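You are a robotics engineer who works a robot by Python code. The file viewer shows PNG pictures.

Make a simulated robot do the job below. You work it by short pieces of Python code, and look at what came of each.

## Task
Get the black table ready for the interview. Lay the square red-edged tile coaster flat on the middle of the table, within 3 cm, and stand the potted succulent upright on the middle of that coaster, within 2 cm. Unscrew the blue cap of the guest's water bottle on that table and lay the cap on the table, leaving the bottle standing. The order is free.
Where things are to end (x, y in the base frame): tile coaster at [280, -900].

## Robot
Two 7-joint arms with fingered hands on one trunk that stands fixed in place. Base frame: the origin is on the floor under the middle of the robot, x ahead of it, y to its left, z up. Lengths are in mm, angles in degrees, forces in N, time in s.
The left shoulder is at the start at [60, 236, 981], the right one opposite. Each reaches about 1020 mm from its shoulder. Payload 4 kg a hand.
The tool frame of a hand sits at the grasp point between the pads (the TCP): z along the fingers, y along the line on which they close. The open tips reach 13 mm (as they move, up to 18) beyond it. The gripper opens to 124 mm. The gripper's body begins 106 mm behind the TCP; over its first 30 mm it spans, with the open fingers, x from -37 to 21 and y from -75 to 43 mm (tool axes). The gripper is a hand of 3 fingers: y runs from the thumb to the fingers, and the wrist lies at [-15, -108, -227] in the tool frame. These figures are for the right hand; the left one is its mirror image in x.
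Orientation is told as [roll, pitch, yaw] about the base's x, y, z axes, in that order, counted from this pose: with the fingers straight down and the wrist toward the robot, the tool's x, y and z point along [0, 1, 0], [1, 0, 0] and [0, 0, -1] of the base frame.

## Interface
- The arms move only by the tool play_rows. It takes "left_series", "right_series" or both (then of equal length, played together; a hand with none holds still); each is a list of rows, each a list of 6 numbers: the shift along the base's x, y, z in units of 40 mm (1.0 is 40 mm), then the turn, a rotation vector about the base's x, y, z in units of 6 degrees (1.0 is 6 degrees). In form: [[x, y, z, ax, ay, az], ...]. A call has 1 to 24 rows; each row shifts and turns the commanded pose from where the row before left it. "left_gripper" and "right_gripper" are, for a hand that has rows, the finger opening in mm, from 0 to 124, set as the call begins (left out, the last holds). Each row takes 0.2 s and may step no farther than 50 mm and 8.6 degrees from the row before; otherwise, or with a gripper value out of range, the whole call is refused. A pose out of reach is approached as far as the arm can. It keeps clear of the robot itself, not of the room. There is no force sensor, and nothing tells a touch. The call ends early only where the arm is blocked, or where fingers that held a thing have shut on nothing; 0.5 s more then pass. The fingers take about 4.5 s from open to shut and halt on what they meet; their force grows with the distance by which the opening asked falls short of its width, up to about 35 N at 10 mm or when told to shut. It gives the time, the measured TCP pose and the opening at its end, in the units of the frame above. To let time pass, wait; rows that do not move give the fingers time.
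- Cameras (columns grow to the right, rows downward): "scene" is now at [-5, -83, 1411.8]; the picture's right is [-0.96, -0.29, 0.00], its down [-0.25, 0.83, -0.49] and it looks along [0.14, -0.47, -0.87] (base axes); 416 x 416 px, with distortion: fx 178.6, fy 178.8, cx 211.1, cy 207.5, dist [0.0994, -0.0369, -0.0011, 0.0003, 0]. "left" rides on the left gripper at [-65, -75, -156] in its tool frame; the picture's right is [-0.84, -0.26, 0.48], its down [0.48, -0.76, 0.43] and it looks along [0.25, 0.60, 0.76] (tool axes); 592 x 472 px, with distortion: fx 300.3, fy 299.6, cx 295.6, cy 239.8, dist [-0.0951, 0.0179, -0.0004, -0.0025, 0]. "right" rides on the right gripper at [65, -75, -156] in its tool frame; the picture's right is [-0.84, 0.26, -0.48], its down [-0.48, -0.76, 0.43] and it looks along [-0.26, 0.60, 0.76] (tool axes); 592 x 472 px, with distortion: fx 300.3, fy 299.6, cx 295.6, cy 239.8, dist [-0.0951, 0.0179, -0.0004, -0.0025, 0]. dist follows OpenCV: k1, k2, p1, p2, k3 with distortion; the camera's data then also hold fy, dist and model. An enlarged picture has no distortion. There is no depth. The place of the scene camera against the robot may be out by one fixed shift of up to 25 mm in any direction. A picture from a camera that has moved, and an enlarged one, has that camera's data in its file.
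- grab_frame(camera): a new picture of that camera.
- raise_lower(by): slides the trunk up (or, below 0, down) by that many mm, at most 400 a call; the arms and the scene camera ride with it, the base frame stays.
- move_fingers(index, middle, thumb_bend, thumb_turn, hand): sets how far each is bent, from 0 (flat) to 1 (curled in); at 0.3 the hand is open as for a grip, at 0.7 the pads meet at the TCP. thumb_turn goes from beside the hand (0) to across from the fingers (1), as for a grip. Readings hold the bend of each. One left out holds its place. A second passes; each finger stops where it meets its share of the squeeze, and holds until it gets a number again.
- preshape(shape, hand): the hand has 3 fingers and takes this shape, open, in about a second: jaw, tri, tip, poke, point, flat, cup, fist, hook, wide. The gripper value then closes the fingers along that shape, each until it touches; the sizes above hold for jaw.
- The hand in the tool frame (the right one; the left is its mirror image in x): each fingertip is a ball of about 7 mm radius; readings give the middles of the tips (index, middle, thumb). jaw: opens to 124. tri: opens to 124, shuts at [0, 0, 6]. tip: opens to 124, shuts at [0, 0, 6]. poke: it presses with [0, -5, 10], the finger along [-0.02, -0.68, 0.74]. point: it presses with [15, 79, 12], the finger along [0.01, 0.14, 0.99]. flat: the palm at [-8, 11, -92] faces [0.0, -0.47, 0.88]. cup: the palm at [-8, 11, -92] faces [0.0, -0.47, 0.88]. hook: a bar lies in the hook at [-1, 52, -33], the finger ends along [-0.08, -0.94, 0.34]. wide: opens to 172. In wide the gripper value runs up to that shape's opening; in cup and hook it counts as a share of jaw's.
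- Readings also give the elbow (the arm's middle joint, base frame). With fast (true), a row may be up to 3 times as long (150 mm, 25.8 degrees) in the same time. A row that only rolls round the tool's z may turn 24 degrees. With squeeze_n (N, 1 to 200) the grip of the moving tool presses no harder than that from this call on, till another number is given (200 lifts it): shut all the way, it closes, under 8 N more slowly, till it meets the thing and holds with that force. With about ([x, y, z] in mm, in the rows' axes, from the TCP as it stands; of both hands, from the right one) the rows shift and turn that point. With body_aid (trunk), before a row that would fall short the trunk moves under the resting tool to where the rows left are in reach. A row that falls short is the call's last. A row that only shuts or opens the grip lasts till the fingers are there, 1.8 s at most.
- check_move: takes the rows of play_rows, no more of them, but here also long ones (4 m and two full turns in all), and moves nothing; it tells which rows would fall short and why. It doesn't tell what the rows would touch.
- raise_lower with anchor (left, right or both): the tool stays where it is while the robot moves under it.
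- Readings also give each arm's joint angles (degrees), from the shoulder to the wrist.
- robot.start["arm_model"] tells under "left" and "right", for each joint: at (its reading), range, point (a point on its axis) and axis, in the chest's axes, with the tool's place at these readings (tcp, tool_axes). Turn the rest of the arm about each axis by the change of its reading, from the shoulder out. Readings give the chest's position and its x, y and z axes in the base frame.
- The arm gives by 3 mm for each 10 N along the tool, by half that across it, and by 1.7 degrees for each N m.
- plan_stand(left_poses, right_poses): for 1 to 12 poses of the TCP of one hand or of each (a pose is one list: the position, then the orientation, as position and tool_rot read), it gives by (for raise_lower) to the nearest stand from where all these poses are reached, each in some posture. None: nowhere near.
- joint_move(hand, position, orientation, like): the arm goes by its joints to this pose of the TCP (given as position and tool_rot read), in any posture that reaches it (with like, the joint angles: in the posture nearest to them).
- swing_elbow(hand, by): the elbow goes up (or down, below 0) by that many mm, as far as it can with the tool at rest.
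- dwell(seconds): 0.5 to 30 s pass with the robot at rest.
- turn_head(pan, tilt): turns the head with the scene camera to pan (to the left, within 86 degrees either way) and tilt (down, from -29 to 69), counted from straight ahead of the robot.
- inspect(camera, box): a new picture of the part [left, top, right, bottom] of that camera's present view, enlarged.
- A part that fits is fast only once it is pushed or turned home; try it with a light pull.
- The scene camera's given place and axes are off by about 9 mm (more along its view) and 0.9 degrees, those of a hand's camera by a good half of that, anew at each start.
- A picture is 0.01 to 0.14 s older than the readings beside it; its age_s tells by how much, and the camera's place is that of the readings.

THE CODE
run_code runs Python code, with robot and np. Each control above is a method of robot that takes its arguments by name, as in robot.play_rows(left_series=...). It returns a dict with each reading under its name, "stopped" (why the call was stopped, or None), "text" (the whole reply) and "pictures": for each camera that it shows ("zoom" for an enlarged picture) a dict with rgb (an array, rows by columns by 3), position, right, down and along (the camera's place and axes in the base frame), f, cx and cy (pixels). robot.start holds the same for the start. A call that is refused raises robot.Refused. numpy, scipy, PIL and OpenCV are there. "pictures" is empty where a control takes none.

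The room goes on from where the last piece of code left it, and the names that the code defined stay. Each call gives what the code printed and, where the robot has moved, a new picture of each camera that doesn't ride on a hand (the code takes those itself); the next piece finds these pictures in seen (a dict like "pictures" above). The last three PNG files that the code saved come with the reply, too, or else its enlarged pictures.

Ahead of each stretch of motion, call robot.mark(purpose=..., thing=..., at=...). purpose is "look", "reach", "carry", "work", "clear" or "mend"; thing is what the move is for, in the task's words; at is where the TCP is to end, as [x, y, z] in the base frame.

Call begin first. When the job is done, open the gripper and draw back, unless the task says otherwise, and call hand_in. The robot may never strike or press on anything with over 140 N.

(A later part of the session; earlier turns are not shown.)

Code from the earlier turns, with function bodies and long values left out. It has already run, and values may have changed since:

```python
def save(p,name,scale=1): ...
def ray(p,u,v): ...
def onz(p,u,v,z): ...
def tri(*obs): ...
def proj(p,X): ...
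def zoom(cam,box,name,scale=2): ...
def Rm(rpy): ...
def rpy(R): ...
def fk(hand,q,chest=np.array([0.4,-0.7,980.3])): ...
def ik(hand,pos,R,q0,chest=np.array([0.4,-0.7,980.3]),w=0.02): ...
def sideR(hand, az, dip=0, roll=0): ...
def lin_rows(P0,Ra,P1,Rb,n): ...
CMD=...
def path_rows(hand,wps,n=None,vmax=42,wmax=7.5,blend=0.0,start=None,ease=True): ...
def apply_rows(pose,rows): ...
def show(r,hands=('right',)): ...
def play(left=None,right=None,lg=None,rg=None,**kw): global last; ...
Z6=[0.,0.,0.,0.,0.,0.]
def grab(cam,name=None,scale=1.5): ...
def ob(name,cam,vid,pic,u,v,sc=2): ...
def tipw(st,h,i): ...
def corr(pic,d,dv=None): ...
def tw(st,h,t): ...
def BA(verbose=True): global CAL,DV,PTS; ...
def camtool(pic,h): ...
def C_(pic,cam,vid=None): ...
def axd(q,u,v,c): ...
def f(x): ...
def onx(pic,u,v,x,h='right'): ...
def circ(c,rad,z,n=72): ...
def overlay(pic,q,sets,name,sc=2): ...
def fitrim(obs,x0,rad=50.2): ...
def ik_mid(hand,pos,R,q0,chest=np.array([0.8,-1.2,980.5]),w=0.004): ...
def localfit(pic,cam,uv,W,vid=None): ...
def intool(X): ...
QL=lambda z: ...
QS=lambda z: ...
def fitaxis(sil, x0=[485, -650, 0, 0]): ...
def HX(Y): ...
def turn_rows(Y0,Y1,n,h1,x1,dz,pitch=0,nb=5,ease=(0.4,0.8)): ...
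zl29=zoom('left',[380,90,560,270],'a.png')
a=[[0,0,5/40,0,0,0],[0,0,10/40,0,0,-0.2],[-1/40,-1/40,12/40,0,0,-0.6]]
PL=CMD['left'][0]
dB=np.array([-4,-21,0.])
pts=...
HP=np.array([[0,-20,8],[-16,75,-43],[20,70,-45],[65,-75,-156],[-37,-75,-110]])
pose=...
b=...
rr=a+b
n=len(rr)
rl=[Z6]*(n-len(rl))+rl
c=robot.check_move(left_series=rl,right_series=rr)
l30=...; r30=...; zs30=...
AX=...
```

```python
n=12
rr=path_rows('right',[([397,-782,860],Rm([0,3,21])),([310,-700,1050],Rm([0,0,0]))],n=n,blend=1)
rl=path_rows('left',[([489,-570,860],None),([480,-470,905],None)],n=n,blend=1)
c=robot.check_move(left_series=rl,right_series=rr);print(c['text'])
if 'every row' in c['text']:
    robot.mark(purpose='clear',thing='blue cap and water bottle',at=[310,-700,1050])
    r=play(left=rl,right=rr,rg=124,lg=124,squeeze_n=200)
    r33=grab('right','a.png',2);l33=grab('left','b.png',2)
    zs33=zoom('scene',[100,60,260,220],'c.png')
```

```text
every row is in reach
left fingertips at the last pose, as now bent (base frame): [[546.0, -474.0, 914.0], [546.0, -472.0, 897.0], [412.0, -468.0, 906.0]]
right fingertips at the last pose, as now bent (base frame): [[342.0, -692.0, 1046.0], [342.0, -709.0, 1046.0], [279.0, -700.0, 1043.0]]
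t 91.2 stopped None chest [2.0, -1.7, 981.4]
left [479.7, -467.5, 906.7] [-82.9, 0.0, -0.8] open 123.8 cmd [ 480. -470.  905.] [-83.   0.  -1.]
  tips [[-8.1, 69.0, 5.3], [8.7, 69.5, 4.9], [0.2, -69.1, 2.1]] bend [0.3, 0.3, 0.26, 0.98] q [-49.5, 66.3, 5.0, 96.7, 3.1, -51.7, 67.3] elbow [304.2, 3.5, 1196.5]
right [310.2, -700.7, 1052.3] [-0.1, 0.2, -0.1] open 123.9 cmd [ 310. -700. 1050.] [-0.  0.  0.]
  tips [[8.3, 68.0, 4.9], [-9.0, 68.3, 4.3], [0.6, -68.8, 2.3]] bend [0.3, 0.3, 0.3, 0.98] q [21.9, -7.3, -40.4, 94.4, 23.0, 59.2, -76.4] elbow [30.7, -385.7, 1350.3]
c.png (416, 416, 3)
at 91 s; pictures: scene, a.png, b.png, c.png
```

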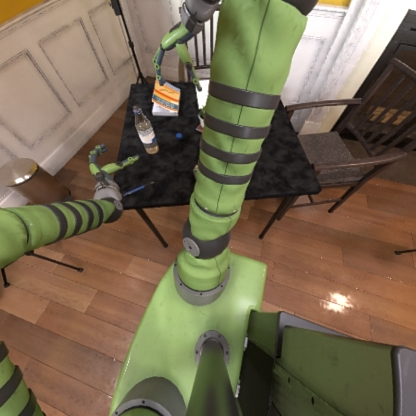

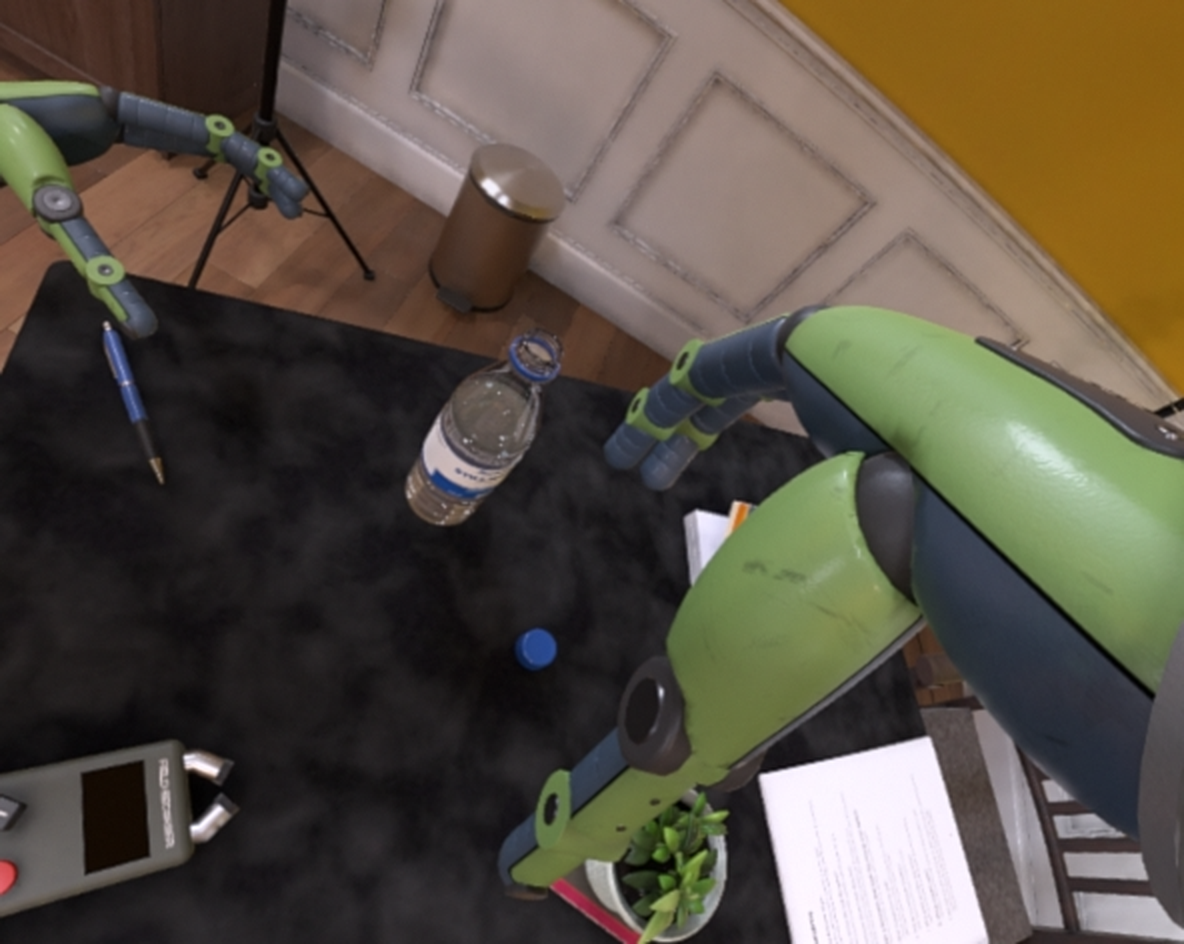

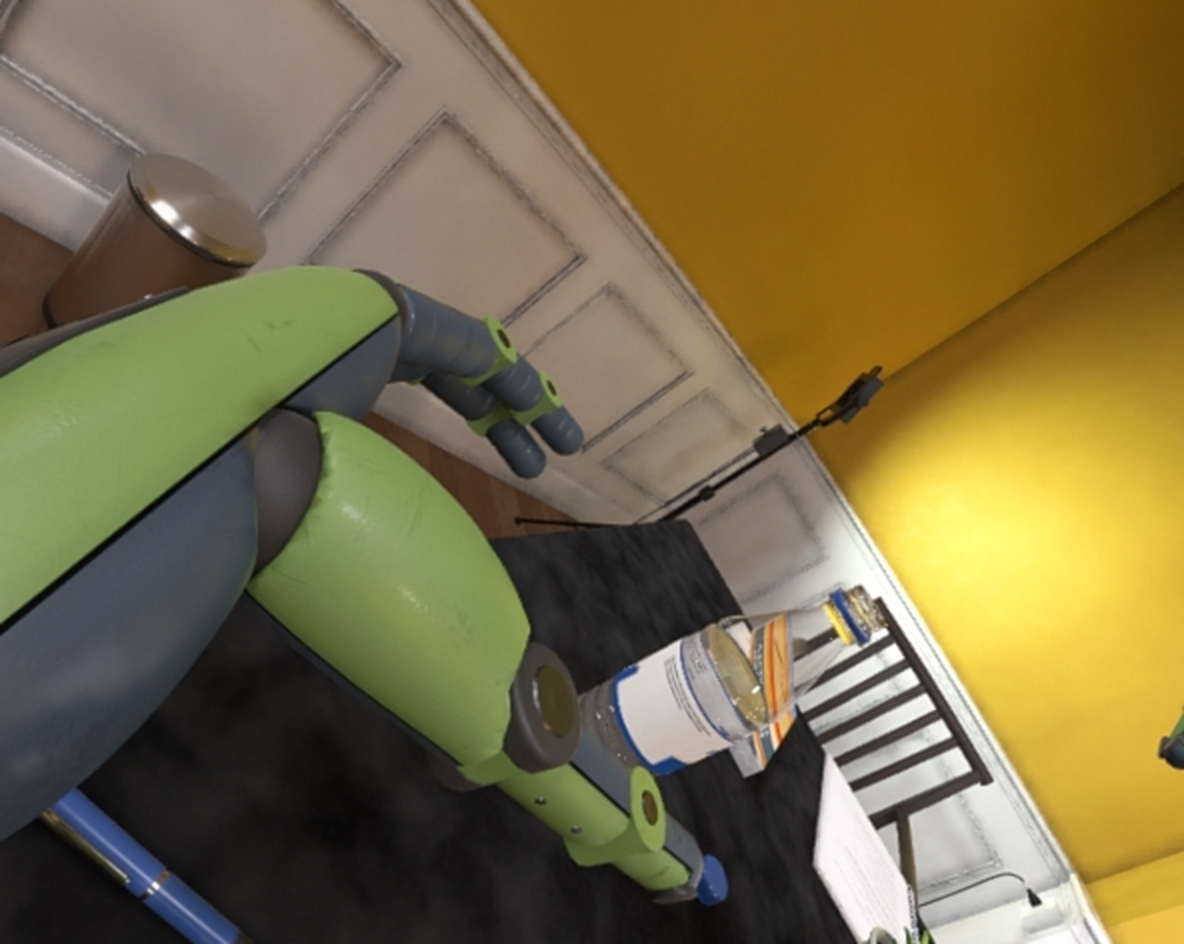

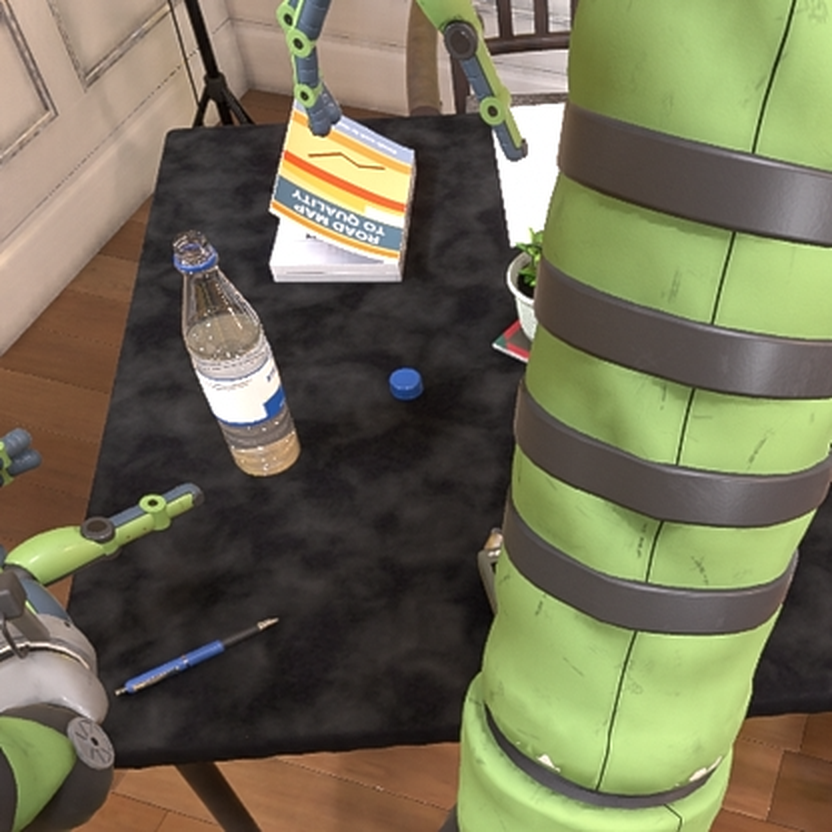

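```python
h,x=HX(-16.2);cc=np.array([281.5,-900.5,755.5])
sq=np.array([cc+48.8*(sa*h+t*x) for sa in(-1,1) for t in np.linspace(-1,1,15)]+[cc+48.8*(sa*x+t*h) for sa in(-1,1) for t in np.linspace(-1,1,15)])
sets=[(sq,'yellow'),(circ([281.5,-900],50.2,821),'red')]
z=robot.inspect(camera='right',box=[255,375,380,471])['pictures']['zoom'];overlay(z,C_(z,'right'),sets,'a.png')
z=robot.inspect(camera='scene',box=[170,95,230,155])['pictures']['zoom'];overlay(z,C_(z,'scene',100),sets,'b.png')
print('bottle neck',tri((C_(r33,'right'),534/2,359/2),(QL(l33),851/2,617/2),(QS(zs33),196/2,260/2)))
print('cap',onz(C_(r33,'right'),538/2,648/2,762))
print('pen tip',onz(C_(r33,'right'),163/2,485/2,753),PTS['pent'],'recorder',onz(C_(r33,'right'),143/2,758/2,777),PTS['r2'])
```

```text
bottle neck (array([ 491.8, -656.9,  948.6]), [1.3, 0.7, 0.7])
cap [ 402.75980491 -782.37558536  762.        ]
pen tip [ 391.87820842 -481.72554204  753.        ] [ 392.19689809 -480.42520095  753.24225432] recorder [ 234.47150626 -574.14158241  777.        ] [ 234.2751961  -575.20217525  776.73639101]
at 91 s; pictures: a.png, b.png
```

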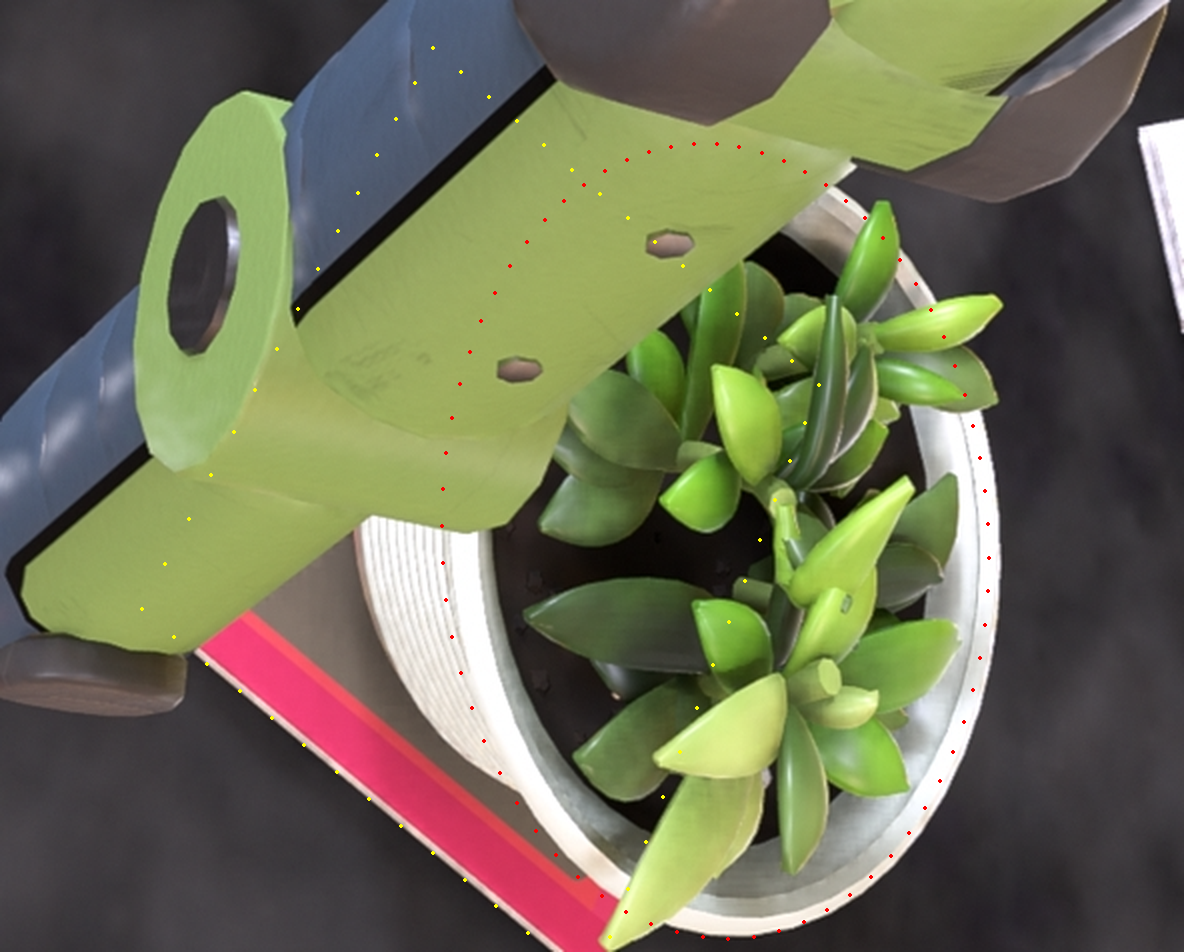

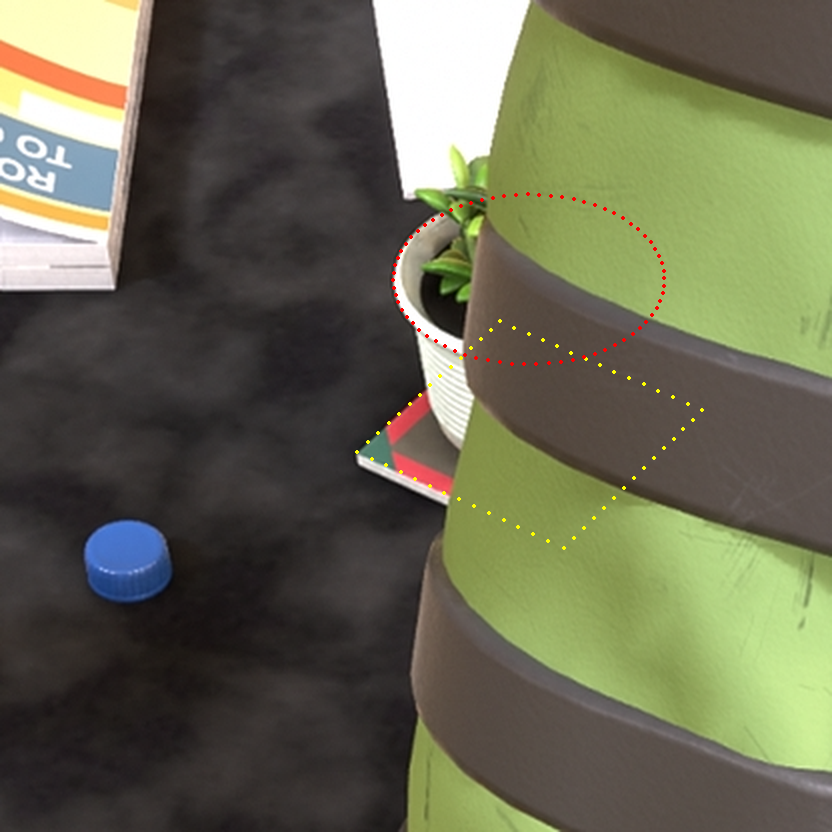

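Request:
hand_in()

```text
Handed in.
```

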